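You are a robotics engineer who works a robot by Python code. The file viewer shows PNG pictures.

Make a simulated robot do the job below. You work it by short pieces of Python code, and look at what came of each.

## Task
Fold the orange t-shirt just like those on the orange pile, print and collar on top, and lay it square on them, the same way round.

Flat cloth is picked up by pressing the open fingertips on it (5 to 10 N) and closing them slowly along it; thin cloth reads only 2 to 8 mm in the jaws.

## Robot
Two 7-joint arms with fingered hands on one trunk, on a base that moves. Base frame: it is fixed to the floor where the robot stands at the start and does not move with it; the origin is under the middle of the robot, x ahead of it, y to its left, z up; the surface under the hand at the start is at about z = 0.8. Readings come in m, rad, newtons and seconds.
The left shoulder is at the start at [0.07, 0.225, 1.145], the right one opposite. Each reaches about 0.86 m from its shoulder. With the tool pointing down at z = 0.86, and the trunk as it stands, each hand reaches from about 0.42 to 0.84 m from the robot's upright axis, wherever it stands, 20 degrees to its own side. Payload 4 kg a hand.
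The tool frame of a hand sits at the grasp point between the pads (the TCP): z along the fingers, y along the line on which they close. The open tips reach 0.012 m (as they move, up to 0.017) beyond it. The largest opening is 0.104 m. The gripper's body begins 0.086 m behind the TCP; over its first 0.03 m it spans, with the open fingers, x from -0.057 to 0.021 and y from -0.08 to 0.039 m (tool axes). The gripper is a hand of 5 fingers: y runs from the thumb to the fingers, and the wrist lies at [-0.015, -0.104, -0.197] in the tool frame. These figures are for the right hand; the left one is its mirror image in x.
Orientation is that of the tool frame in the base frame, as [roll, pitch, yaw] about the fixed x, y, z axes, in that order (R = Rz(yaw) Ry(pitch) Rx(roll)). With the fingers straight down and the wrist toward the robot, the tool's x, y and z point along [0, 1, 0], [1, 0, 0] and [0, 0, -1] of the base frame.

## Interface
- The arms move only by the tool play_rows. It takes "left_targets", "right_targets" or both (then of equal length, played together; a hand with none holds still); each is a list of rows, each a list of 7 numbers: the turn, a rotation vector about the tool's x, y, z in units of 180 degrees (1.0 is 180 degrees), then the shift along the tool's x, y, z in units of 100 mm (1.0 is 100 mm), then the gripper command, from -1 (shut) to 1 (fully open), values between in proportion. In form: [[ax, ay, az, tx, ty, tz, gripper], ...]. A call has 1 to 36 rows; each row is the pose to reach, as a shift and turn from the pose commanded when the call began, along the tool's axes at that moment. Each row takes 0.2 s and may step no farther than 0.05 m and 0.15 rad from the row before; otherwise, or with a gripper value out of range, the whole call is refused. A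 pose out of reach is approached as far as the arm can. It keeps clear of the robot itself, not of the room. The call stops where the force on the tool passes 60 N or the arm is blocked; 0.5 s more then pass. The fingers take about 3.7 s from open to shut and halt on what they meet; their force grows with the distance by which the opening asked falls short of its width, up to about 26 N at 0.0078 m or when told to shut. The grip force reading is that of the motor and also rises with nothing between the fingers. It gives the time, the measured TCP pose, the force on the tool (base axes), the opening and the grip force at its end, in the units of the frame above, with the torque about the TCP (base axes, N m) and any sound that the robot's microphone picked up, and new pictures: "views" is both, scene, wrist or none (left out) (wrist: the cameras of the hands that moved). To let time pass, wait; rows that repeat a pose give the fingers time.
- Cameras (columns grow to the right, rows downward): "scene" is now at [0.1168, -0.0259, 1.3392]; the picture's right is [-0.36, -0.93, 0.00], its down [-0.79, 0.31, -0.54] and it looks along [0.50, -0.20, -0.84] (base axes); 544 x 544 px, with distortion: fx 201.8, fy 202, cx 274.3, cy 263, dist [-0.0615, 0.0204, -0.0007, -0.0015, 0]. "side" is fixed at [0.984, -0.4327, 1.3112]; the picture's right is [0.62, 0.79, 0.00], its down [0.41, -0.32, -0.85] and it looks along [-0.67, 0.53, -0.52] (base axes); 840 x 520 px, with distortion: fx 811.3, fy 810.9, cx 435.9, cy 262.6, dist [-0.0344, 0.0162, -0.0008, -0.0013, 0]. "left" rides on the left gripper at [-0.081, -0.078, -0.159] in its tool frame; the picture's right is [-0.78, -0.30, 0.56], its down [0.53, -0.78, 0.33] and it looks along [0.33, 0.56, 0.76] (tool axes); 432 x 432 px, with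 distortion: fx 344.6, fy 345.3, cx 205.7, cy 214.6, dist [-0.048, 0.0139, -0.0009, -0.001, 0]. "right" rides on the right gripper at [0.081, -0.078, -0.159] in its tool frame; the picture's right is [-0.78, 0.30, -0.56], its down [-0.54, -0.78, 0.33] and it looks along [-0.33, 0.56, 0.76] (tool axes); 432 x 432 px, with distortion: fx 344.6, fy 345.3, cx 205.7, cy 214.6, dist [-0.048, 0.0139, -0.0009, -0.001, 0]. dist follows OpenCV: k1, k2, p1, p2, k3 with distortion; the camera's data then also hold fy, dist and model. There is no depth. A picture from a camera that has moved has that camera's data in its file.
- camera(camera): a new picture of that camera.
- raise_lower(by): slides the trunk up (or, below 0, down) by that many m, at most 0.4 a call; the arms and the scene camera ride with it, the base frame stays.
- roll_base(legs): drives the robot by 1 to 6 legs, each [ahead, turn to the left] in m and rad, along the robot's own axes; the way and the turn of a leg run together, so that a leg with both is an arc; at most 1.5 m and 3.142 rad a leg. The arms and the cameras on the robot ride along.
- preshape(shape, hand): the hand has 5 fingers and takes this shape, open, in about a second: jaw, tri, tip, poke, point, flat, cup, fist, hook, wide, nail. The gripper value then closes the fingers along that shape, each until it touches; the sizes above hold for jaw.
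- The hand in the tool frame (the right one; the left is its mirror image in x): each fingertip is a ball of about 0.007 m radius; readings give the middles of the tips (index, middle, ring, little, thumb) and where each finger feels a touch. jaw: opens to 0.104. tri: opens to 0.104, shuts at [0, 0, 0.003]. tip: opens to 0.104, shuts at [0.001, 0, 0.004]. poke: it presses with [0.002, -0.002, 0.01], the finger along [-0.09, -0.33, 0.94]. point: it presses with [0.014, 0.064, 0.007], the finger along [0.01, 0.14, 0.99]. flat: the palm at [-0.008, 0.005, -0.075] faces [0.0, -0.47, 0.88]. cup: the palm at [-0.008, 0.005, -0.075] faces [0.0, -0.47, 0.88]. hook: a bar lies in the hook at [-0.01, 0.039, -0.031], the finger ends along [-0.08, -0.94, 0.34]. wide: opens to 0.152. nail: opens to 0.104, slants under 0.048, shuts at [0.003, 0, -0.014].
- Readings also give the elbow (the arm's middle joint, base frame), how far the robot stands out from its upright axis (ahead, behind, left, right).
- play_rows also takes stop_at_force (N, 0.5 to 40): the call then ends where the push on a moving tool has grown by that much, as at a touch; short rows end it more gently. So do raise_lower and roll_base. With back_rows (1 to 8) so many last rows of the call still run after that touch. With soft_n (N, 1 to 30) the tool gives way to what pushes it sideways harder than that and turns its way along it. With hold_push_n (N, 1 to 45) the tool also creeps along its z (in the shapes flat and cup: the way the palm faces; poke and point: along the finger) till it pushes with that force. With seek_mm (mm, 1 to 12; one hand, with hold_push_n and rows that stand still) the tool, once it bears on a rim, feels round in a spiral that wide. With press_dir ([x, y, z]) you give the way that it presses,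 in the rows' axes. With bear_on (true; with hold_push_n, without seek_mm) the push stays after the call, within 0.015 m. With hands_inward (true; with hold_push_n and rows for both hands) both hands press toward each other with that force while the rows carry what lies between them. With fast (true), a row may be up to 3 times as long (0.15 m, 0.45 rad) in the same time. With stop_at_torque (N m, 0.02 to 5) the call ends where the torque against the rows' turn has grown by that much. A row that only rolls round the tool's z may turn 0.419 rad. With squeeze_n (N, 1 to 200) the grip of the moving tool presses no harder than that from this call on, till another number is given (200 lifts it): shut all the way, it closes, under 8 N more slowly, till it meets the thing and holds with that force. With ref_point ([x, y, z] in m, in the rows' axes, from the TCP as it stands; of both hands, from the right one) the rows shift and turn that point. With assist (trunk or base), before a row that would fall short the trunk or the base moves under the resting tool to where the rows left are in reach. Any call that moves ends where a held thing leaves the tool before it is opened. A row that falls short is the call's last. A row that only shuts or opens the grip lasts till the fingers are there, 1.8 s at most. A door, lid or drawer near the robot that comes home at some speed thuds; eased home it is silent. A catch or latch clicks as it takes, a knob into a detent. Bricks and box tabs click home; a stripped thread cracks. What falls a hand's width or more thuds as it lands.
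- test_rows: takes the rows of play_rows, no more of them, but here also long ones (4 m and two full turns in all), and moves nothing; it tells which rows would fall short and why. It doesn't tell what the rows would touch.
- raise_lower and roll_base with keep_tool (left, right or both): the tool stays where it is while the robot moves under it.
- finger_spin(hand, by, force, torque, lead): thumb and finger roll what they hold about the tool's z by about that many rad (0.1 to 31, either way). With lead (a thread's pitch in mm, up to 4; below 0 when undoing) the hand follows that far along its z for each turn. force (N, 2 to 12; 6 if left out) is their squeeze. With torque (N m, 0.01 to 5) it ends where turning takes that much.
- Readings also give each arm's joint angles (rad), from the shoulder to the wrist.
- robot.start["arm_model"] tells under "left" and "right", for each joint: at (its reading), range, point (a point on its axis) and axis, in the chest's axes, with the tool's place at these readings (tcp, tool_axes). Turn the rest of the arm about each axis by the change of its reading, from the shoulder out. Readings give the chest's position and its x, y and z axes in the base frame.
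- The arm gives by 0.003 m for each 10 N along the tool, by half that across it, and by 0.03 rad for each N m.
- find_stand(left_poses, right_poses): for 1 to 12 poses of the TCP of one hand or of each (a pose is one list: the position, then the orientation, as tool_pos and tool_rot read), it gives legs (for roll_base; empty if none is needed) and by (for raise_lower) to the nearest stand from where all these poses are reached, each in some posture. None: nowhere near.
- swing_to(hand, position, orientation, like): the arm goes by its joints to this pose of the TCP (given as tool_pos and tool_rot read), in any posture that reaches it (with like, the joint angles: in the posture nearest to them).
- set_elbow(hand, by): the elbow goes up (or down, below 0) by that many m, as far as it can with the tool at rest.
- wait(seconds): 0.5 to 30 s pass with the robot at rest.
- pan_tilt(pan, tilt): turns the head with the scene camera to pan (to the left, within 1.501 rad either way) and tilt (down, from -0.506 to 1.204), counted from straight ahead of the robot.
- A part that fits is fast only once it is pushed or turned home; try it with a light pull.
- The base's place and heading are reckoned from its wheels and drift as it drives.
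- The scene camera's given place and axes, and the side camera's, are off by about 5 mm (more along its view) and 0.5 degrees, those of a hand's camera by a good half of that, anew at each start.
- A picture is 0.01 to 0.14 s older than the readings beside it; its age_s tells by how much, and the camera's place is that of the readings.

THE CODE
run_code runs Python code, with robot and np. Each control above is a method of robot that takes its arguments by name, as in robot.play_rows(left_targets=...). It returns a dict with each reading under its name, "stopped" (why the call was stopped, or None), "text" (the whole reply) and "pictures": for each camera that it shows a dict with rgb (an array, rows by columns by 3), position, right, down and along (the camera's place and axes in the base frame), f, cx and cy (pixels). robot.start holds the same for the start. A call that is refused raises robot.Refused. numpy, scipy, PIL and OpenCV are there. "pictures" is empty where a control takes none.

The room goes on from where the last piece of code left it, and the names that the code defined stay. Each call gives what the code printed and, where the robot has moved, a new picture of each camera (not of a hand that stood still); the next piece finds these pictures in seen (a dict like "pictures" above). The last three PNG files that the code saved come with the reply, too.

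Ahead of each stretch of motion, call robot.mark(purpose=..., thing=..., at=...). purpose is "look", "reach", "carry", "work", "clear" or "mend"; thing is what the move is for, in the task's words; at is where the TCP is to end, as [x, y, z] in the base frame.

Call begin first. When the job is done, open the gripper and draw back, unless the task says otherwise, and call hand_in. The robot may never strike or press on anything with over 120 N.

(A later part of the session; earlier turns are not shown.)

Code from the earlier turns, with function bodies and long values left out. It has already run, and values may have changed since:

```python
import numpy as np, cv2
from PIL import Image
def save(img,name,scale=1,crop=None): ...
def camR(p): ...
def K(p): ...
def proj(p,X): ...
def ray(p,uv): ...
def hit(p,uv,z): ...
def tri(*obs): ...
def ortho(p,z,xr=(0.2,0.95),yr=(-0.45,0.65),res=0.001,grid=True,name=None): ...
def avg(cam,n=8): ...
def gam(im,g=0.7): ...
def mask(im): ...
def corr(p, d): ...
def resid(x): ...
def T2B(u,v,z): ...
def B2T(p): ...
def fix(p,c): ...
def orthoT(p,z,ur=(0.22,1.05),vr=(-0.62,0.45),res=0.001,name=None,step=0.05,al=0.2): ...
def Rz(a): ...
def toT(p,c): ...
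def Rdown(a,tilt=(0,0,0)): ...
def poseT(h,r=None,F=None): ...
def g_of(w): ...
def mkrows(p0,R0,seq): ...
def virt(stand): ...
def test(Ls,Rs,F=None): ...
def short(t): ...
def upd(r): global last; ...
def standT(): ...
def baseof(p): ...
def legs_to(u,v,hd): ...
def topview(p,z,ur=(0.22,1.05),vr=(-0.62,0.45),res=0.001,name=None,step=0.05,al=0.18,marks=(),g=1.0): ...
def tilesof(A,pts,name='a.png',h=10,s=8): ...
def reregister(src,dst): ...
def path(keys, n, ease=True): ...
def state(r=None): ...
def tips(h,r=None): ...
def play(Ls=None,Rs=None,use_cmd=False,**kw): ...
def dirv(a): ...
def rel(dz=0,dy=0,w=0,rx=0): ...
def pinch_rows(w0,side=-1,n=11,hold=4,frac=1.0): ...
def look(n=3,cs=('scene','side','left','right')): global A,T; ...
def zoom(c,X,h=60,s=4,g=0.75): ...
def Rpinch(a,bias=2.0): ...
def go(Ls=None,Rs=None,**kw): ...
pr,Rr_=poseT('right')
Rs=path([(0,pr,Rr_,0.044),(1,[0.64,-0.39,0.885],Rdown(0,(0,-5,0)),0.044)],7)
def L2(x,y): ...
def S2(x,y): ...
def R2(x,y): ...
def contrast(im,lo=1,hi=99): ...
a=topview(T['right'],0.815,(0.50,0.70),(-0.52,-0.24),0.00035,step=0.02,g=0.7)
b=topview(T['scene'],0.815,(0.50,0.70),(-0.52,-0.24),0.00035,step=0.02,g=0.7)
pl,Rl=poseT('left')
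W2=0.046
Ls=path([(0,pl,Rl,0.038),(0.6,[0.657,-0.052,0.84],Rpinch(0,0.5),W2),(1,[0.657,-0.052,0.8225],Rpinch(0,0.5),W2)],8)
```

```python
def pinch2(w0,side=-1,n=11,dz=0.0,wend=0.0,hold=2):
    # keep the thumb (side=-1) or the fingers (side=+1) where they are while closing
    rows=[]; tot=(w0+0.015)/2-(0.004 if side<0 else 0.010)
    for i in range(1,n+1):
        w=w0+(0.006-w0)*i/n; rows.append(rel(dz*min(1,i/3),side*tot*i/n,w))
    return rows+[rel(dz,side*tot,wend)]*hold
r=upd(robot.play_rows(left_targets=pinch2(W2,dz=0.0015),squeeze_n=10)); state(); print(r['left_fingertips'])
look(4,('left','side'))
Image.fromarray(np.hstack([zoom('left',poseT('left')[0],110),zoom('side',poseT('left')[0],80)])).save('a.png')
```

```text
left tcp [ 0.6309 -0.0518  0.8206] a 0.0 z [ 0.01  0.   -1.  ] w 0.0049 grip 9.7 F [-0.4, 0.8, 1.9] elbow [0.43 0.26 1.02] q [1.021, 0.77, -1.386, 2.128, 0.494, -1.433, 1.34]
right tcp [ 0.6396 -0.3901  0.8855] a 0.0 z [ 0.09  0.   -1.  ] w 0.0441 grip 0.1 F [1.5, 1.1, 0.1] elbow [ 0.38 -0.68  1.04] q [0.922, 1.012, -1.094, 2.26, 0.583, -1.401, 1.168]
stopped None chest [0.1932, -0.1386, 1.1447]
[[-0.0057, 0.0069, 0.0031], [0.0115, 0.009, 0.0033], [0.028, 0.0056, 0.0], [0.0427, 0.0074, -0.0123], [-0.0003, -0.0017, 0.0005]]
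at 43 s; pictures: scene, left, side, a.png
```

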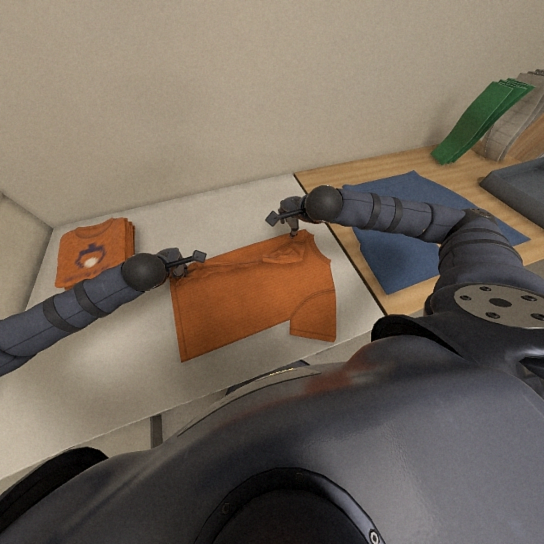

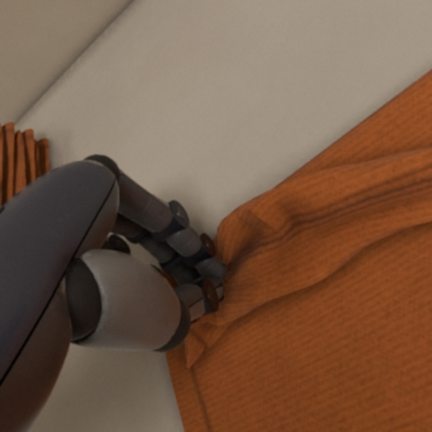

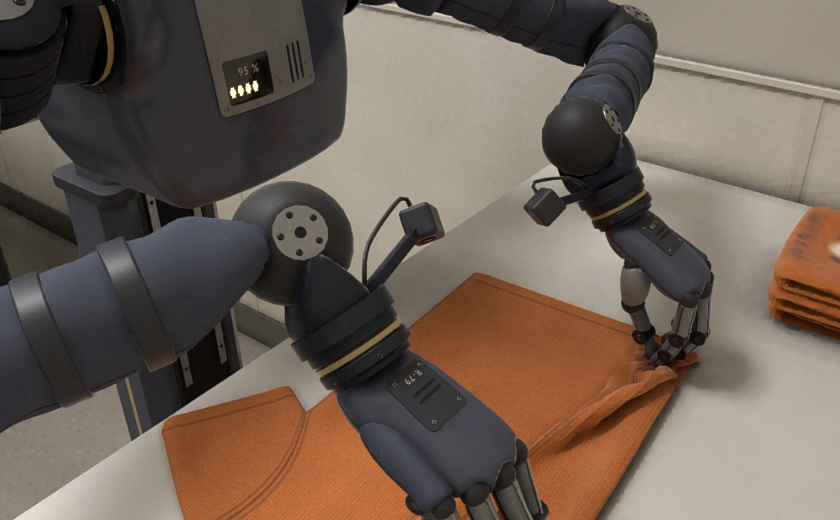

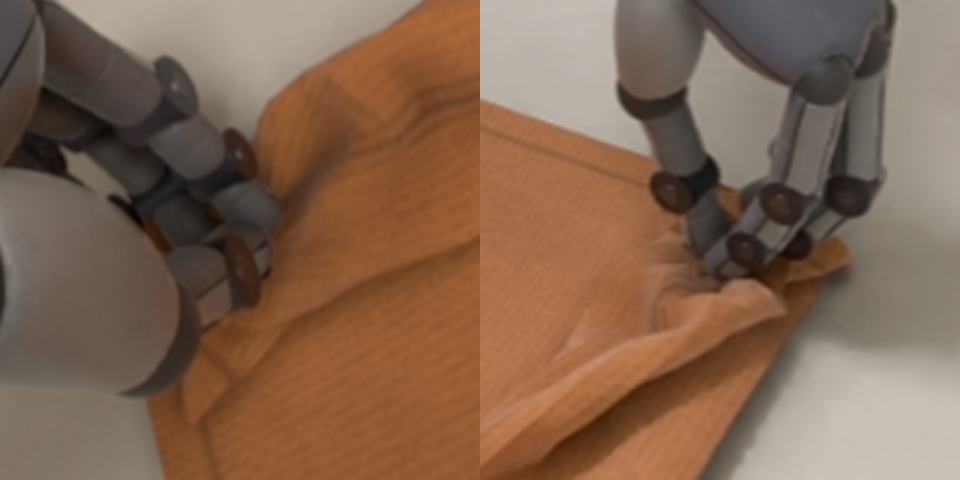

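```python
pl,Rl=poseT('left')
Ls=path([(0,pl,Rl,0),(0.45,[0.624,-0.048,0.836],Rdown(0,(0,-10,0)),0),(1,[0.603,-0.043,0.836],Rdown(0,(0,-25,0)),0)],9)
r=go(Ls,None); print(r['left_fingertips'])
look(4,('left','side'))
save(gam(A['side']['rgb'],0.7),'a.png',5,(520,300,740,480))
save(gam(A['left']['rgb'],0.6),'b.png',3.4,(130,170,432,432))
```

```text
left tcp [ 0.6028 -0.0433  0.8356] a -0.1 z [ 0.42 -0.01 -0.91] w 0.0004 grip 10.3 F [-2.2, 0.6, -1.4] elbow [0.38 0.28 0.99] q [0.848, 0.864, -1.534, 2.351, -0.206, -1.471, 1.562]
right tcp [ 0.6394 -0.39    0.8855] a 0.0 z [ 0.09  0.   -1.  ] w 0.0441 grip 0.0 F [1.5, 1.1, 0.2] elbow [ 0.38 -0.68  1.04] q [0.92, 1.012, -1.096, 2.26, 0.581, -1.4, 1.169]
stopped None chest [0.193, -0.1386, 1.1453]
[[-0.006, 0.0068, 0.0031], [0.0107, 0.0077, 0.0042], [0.0284, 0.002, 0.0007], [0.0427, 0.0058, -0.0123], [-0.0011, -0.002, 0.0013]]
at 49 s; pictures: scene, left, side, a.png, b.png
```

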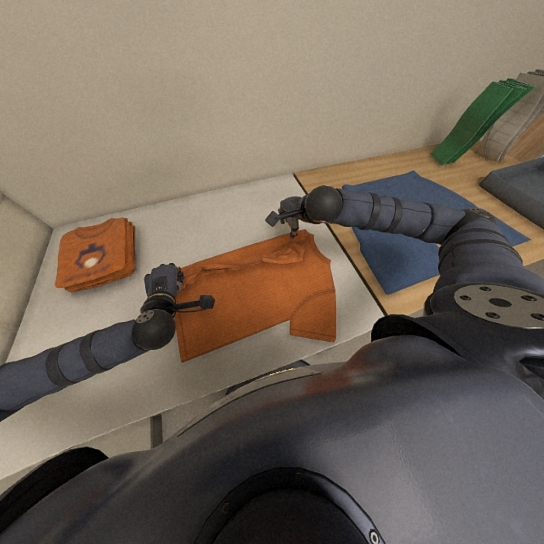

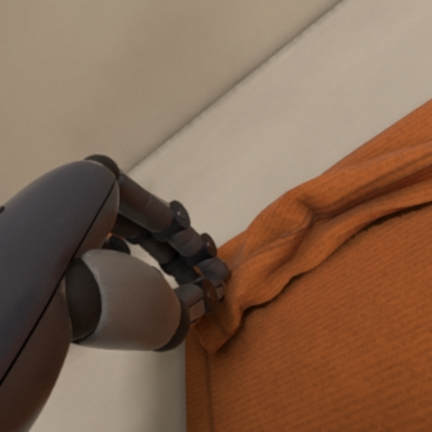

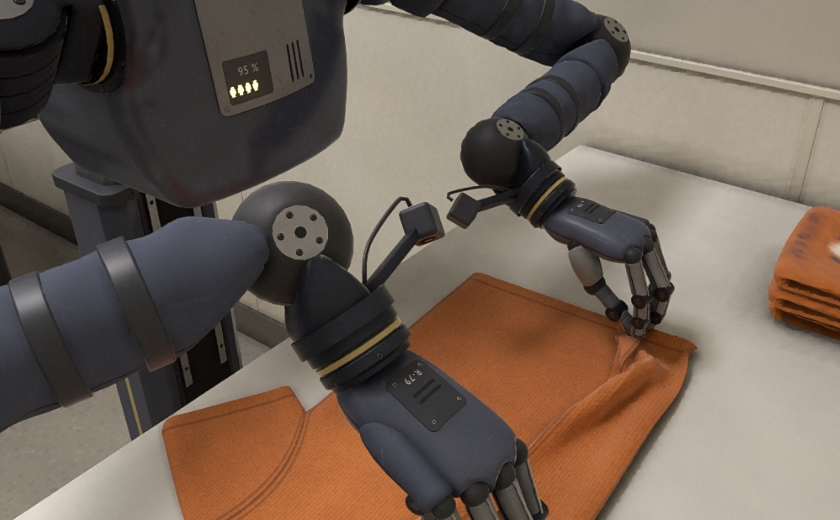

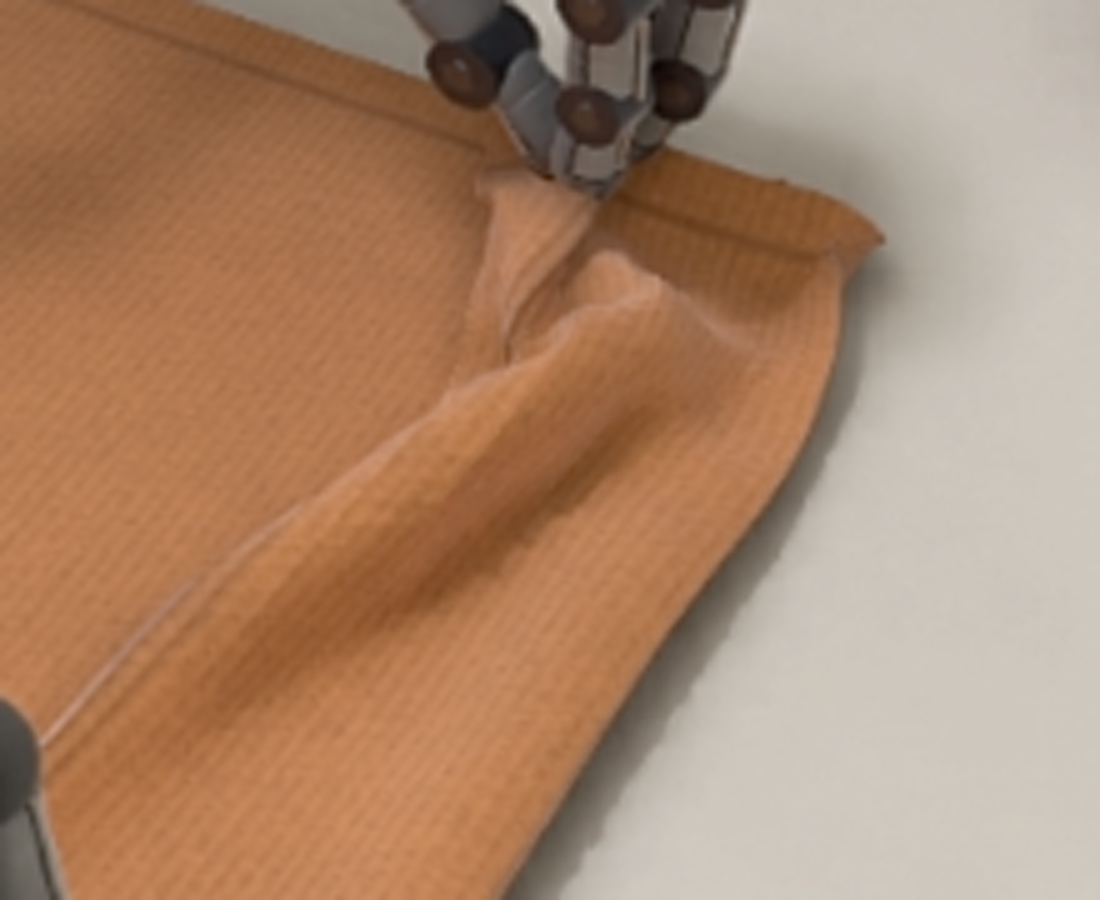

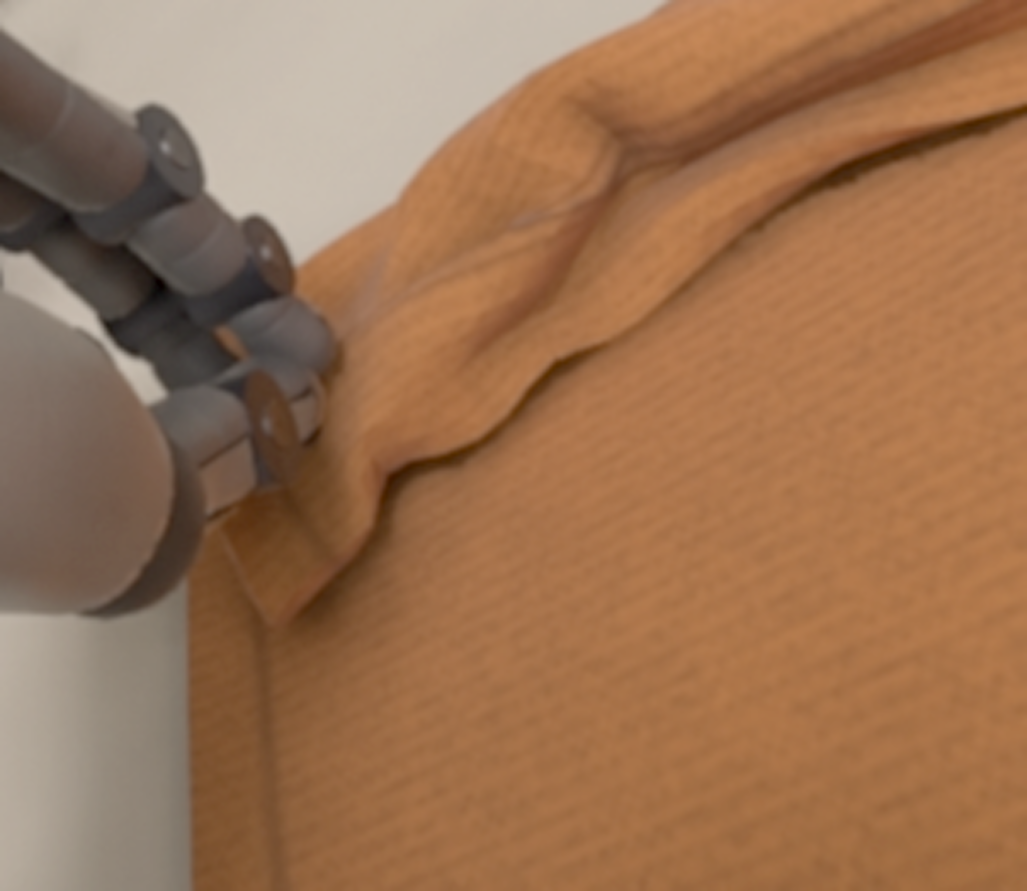

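```python
look(4)
a=topview(T['left'],0.812,(0.55,0.73),(-0.25,0.03),0.00035,step=0.02,g=0.7)
b=topview(T['side'],0.812,(0.55,0.73),(-0.25,0.03),0.00035,step=0.02,g=0.7)
Image.fromarray(np.vstack([a[:,:798],b[:,:798]])).save('a.png')
topview(T['scene'],0.808,(0.35,0.8),(-0.56,0.05),0.0005,name='b.png',step=0.02)
```

```text
at 50 s; pictures: a.png, b.png
```

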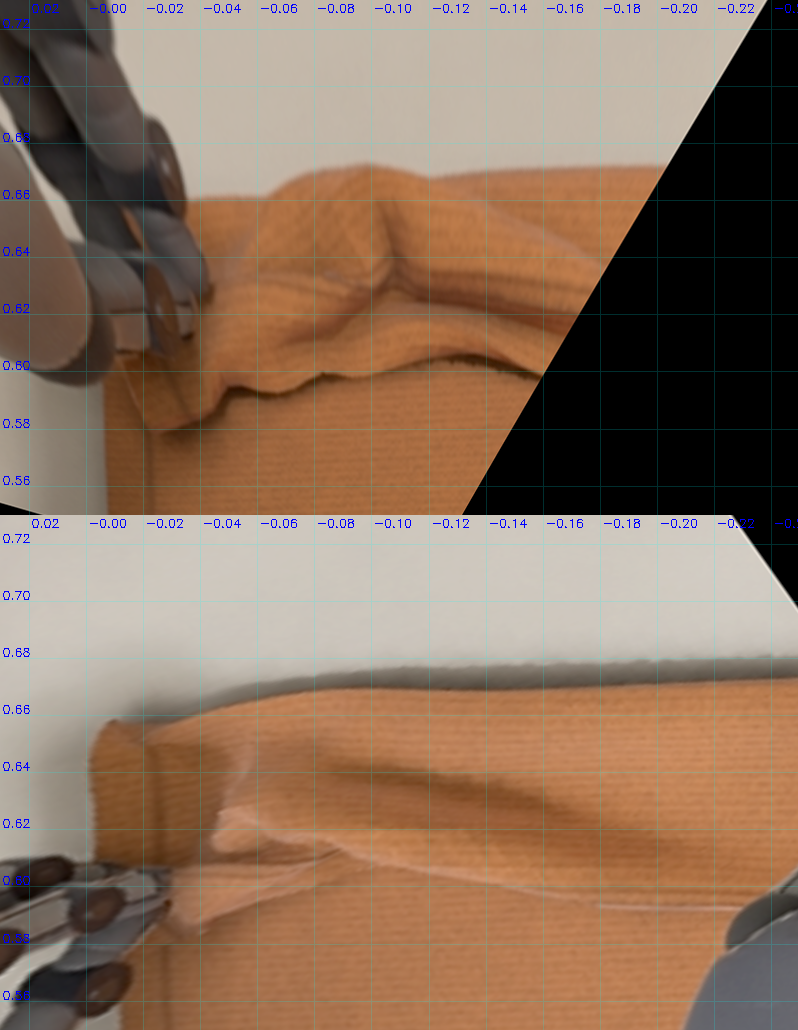

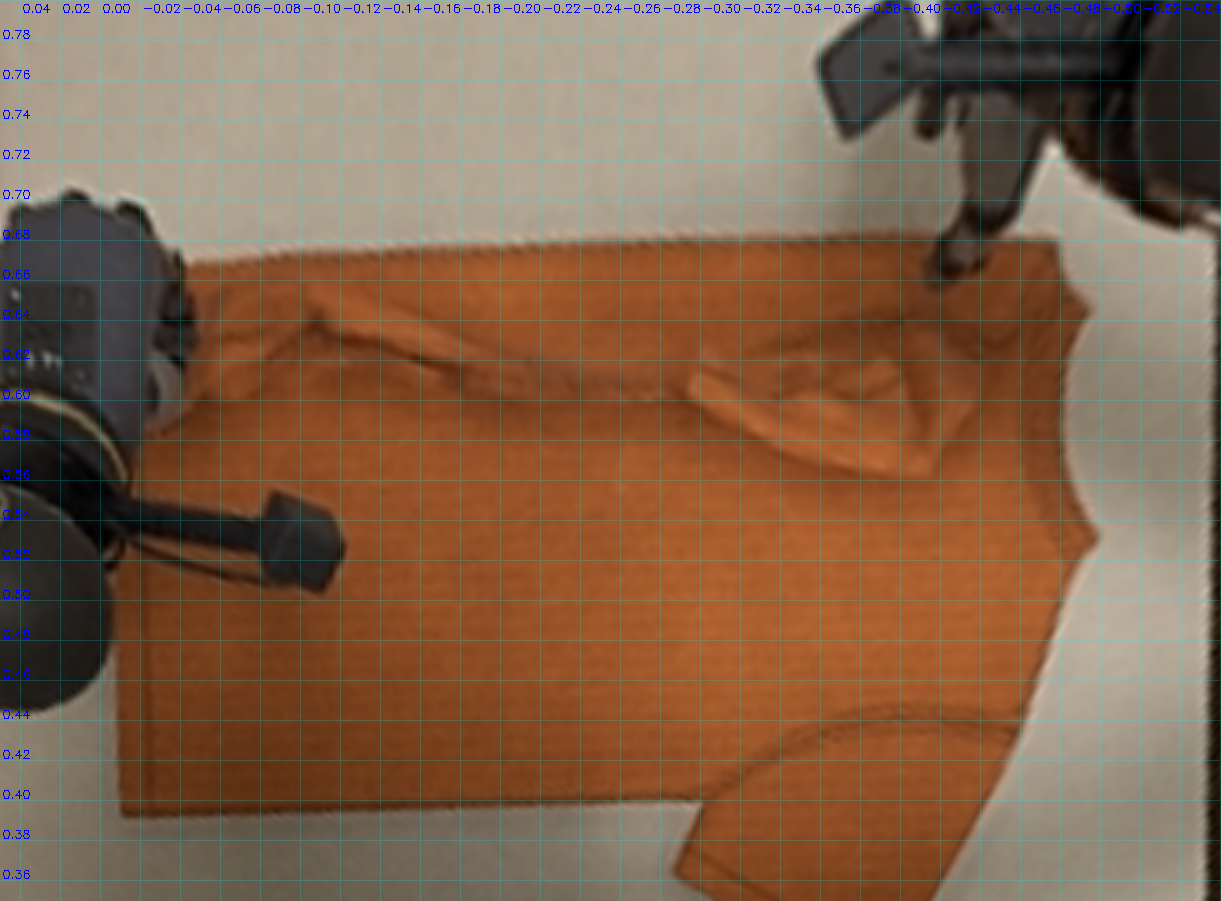

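```python
pl,Rl=poseT('left')
Ls=path([(0,pl,Rl,0.0),(0.2,[0.606,-0.041,0.829],Rdown(0,(0,-15,0)),0.004),(0.55,[0.606,-0.041,0.834],Rdown(0,(0,-8,0)),0.034),(0.75,[0.612,-0.055,0.862],Rdown(0,(0,-3,0)),0.05),(1,[0.628,-0.10,0.865],Rdown(0),0.06)],16,ease=False)
robot.mark(purpose='mend',thing='orange t-shirt, ridge in the far flap',at=baseof(Ls[-1][0]))
r=go(Ls,None)
look(4)
save(gam(A['side']['rgb'],0.7),'a.png',5,(520,300,740,480))
save(gam(A['left']['rgb'],0.6),'b.png',3.4,(130,170,432,432))
topview(T['side'],0.812,(0.55,0.73),(-0.25,0.03),0.00035,step=0.02,g=0.7,name='c.png')
```

```text
left tcp [ 0.6285 -0.0998  0.8648] a 0.0 z [ 0.  0. -1.] w 0.0589 grip 0.1 F [-0.9, 0.6, 1.0] elbow [0.46 0.22 1.02] q [1.091, 0.616, -1.337, 2.129, 0.571, -1.607, 1.363]
right tcp [ 0.6396 -0.3901  0.8855] a 0.0 z [ 0.09  0.   -1.  ] w 0.0441 grip 0.0 F [0.2, 0.2, -0.4] elbow [ 0.38 -0.68  1.04] q [0.918, 1.012, -1.096, 2.26, 0.579, -1.398, 1.169]
stopped None chest [0.1932, -0.1386, 1.1462]
at 54 s; pictures: scene, left, side, a.png, b.png, c.png
```

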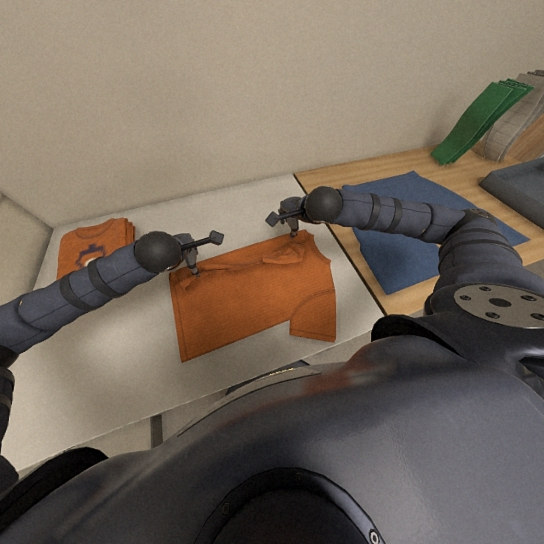

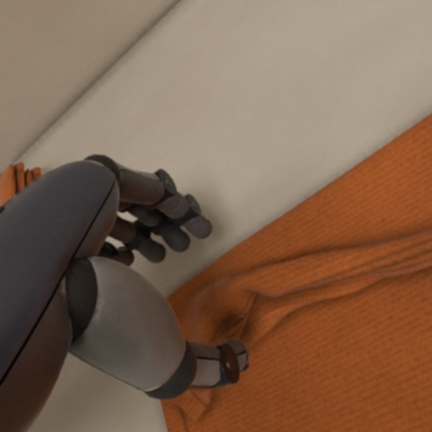

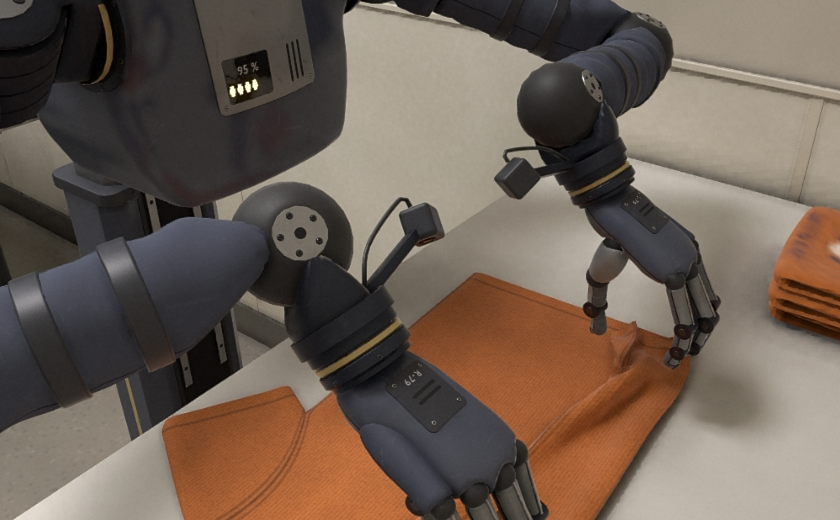

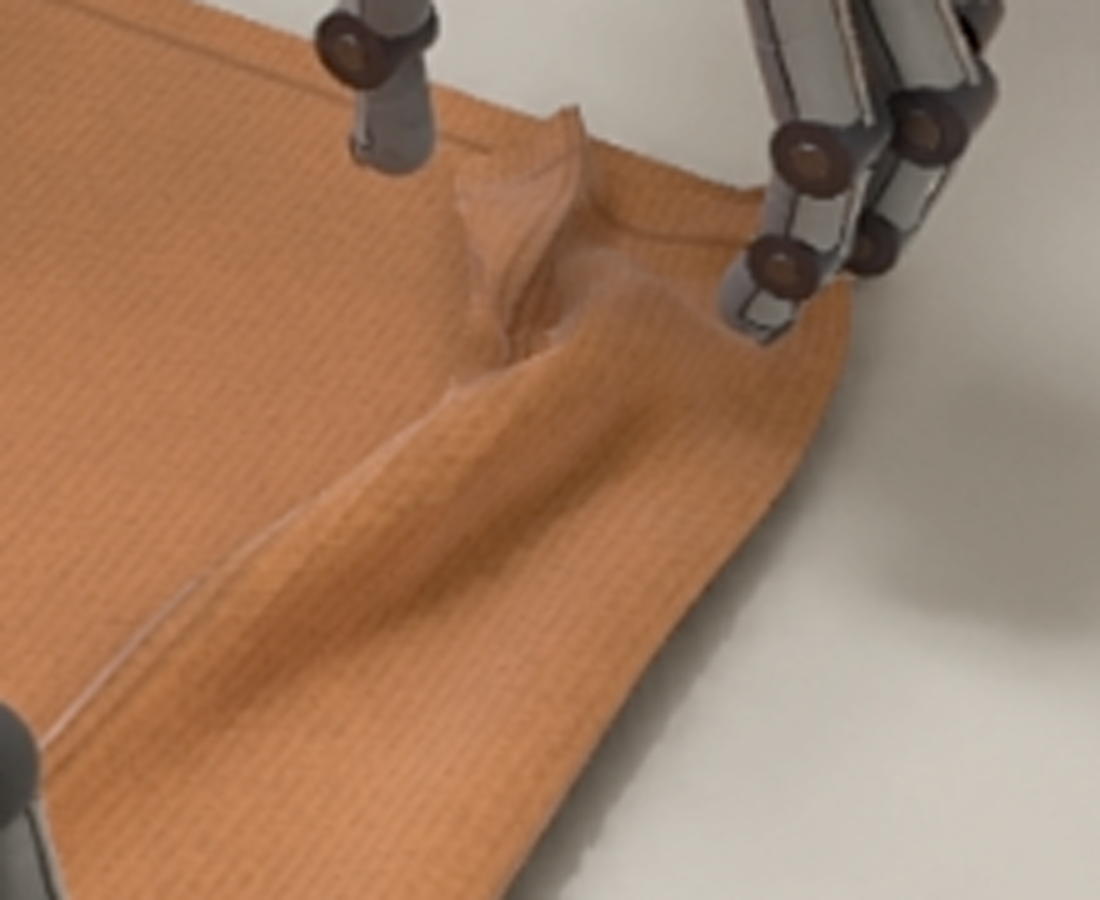

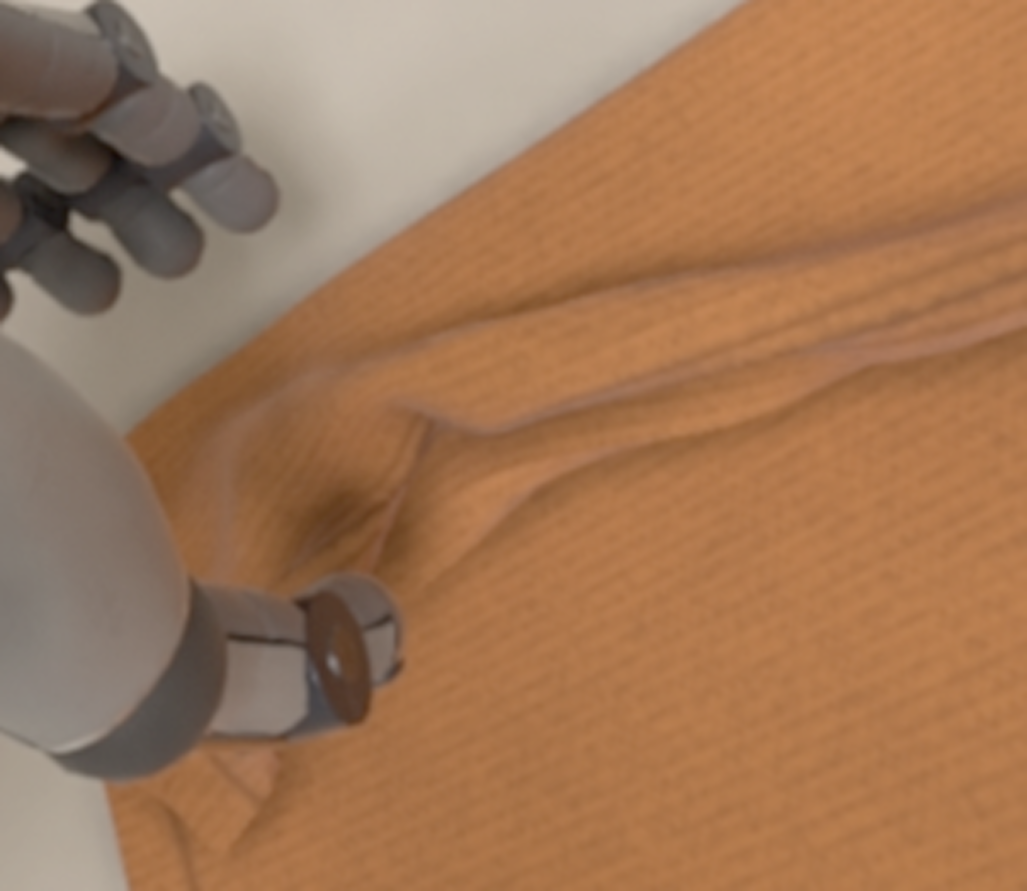

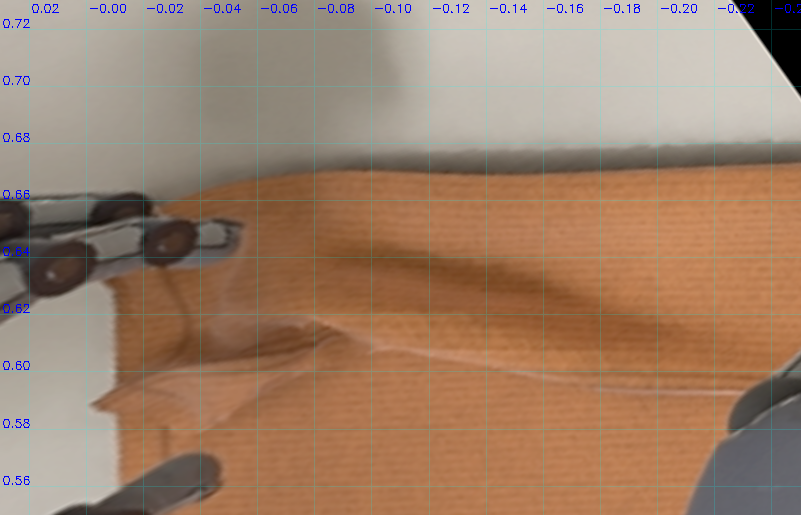

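```python
pl,Rl=poseT('left')
Ls=path([(0,pl,Rl,0.06),(0.25,[0.620,-0.108,0.829],Rdown(0),0.06),(0.4,[0.603,-0.108,0.824],Rdown(0),0.06),(0.7,[0.556,-0.102,0.823],Rdown(0),0.06),(0.8,[0.548,-0.10,0.835],Rdown(0),0.06),(1,[0.56,-0.085,0.89],Rdown(-15),0.06)],20,ease=False)
r=go(Ls,None)
look(4)
save(gam(A['side']['rgb'],0.7),'a.png',5,(520,300,740,480))
topview(T['scene'],0.808,(0.35,0.8),(-0.56,0.05),0.0005,name='b.png',step=0.02)
```

```text
left tcp [ 0.5596 -0.0849  0.8911] a -14.8 z [-0.    0.01 -1.  ] w 0.0589 grip 0.1 F [-2.1, 1.3, -0.6] elbow [0.43 0.26 1.04] q [1.112, 0.782, -1.323, 2.398, 0.674, -1.546, 1.232]
right tcp [ 0.6395 -0.39    0.8855] a 0.0 z [ 0.09  0.   -1.  ] w 0.0441 grip 0.0 F [0.1, 0.4, -0.2] elbow [ 0.38 -0.68  1.04] q [0.92, 1.012, -1.096, 2.26, 0.581, -1.4, 1.169]
stopped None chest [0.1931, -0.1386, 1.1452]
at 59 s; pictures: scene, left, side, a.png, b.png
```

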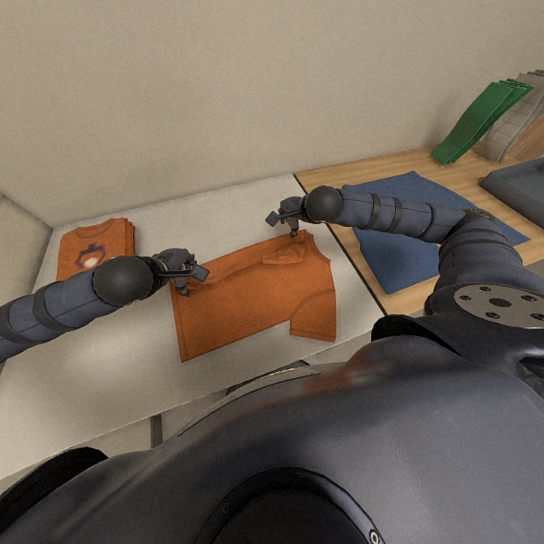

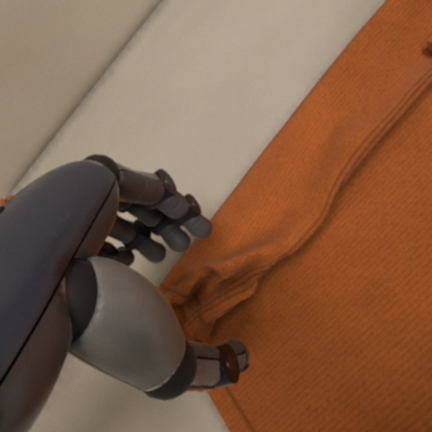

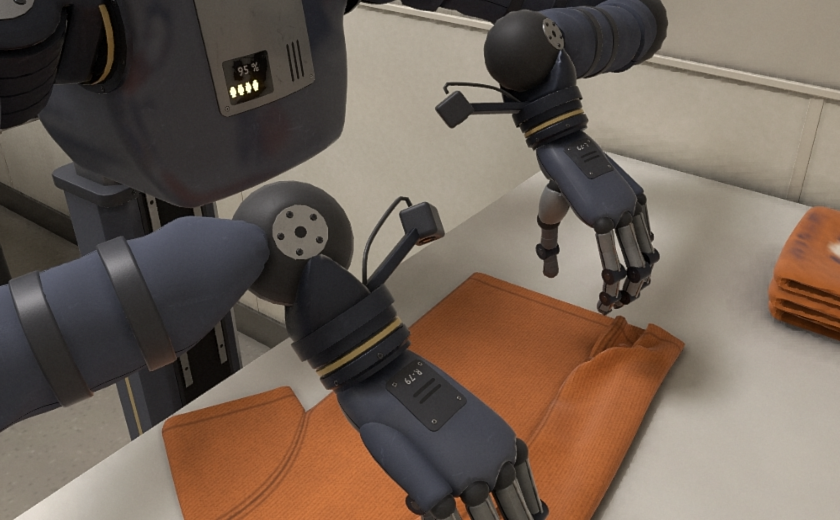

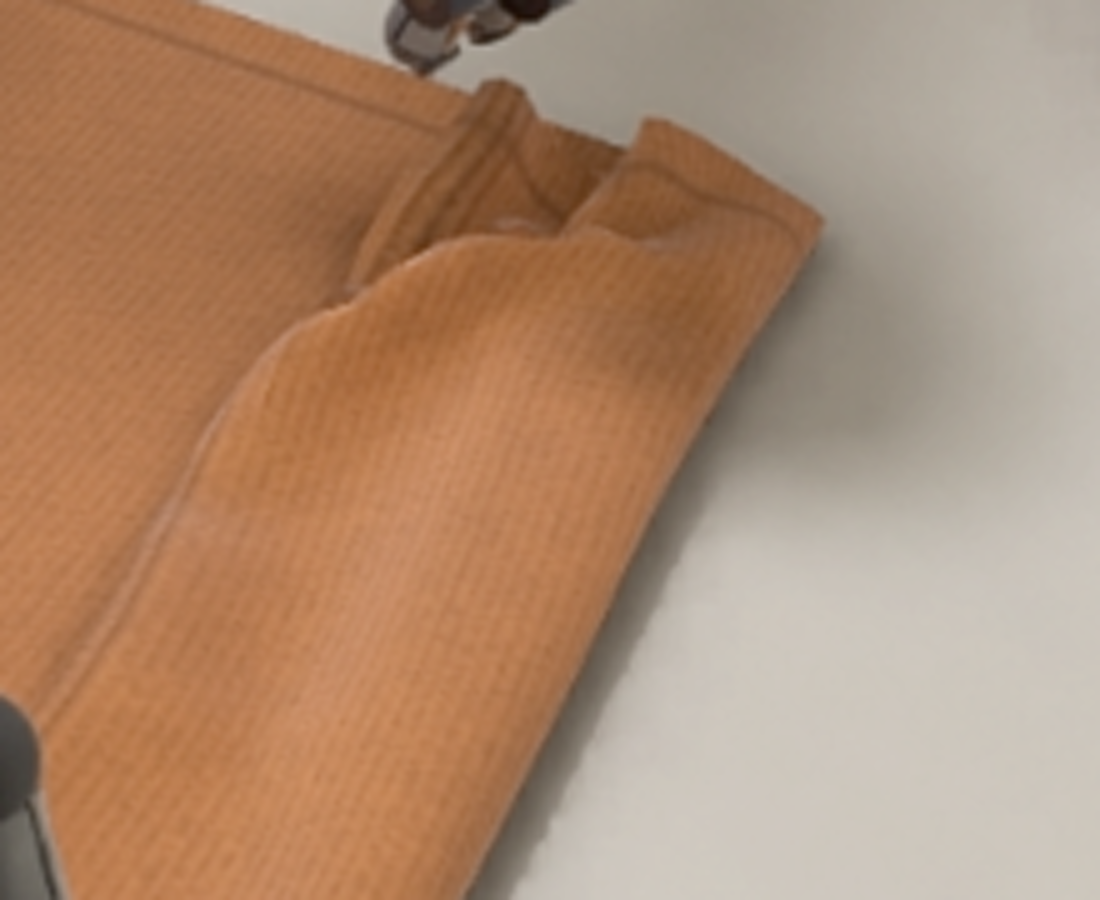

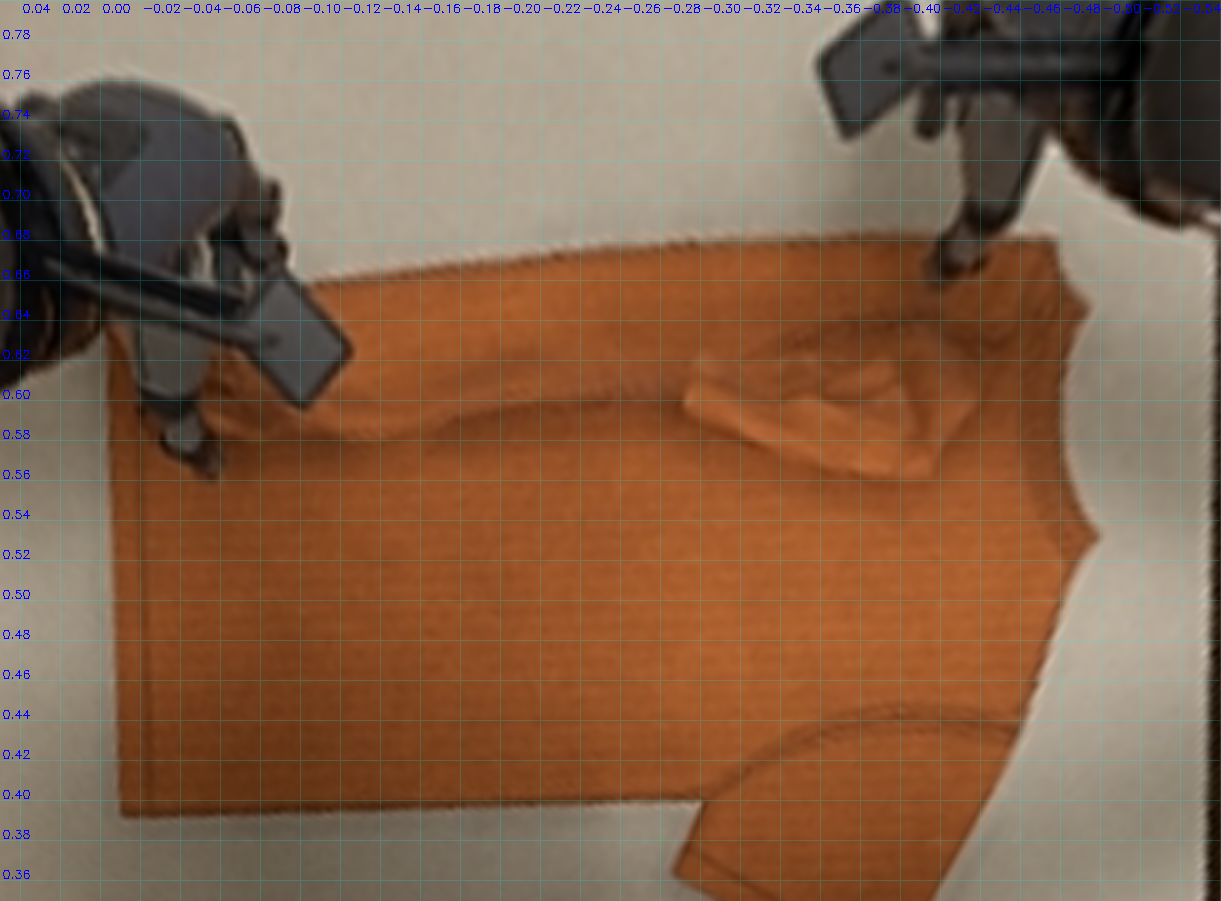

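```python
a=topview(T['left'],0.812,(0.53,0.71),(-0.25,0.03),0.00035,step=0.02,g=0.7)
b=topview(T['side'],0.812,(0.53,0.71),(-0.25,0.03),0.00035,step=0.02,g=0.7)
Image.fromarray(np.vstack([a[:,:798],b[:,:798]])).save('a.png')
save(gam(A['left']['rgb'],0.6),'b.png',5,(140,200,340,400))
```

```text
at 59 s; pictures: a.png, b.png
```

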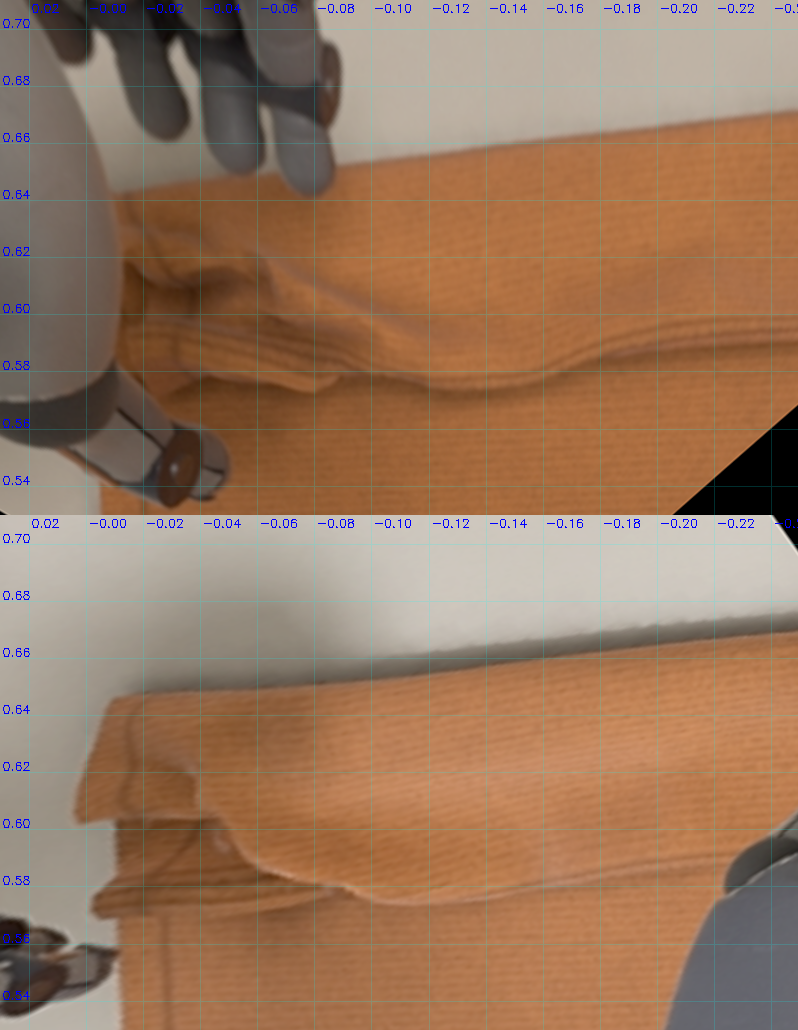

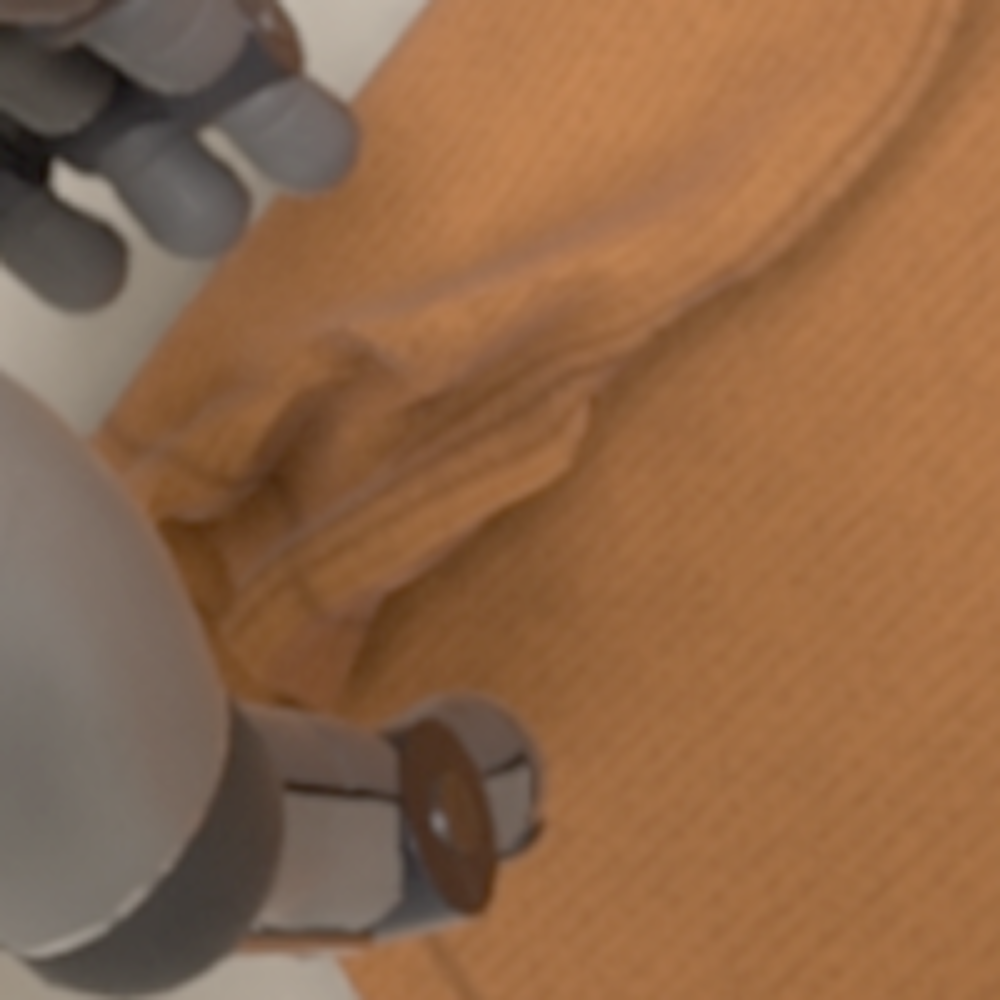

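```python
pl,Rl=poseT('left')
Ls=path([(0,pl,Rl,0.06),(0.6,[0.598,-0.056,0.86],Rdown(0),0.022),(1,[0.598,-0.056,0.8205],Rdown(0),0.02)],11)
robot.mark(purpose='mend',thing='orange t-shirt, wavy hem end of the far flap',at=baseof([0.625,-0.054,0.8205]))
Ls+=path([(0,Ls[-1][0],Rdown(0),0.02),(1,[0.6245,-0.054,0.8205],Rdown(0),0.057)],10,ease=False)
r=go(Ls,None); print(tips('left').round(3))
look(4)
save(gam(A['side']['rgb'],0.7),'a.png',5,(520,300,740,480))
a=topview(T['left'],0.812,(0.53,0.71),(-0.25,0.03),0.00035,step=0.02,g=0.7)
b=topview(T['side'],0.812,(0.53,0.71),(-0.25,0.03),0.00035,step=0.02,g=0.7)
Image.fromarray(np.vstack([a[:,:798],b[:,:798]])).save('b.png')
```

```text
left tcp [ 0.6249 -0.055   0.8195] a -0.4 z [-0. -0. -1.] w 0.0555 grip 0.1 F [-2.7, 0.5, 1.3] elbow [0.42 0.26 1.02] q [1.018, 0.768, -1.391, 2.136, 0.503, -1.436, 1.344]
right tcp [ 0.6396 -0.3901  0.8854] a 0.0 z [ 0.09  0.   -1.  ] w 0.0441 grip 0.0 F [0.4, 0.3, -0.5] elbow [ 0.38 -0.68  1.04] q [0.918, 1.012, -1.096, 2.26, 0.581, -1.398, 1.169]
stopped None chest [0.1932, -0.1387, 1.1457]
[[ 0.66  -0.061  0.816]
 [ 0.66  -0.044  0.815]
 [ 0.661 -0.028  0.82 ]
 [ 0.663 -0.013  0.832]
 [ 0.589 -0.055  0.816]]
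at 63 s; pictures: scene, left, side, a.png, b.png
```

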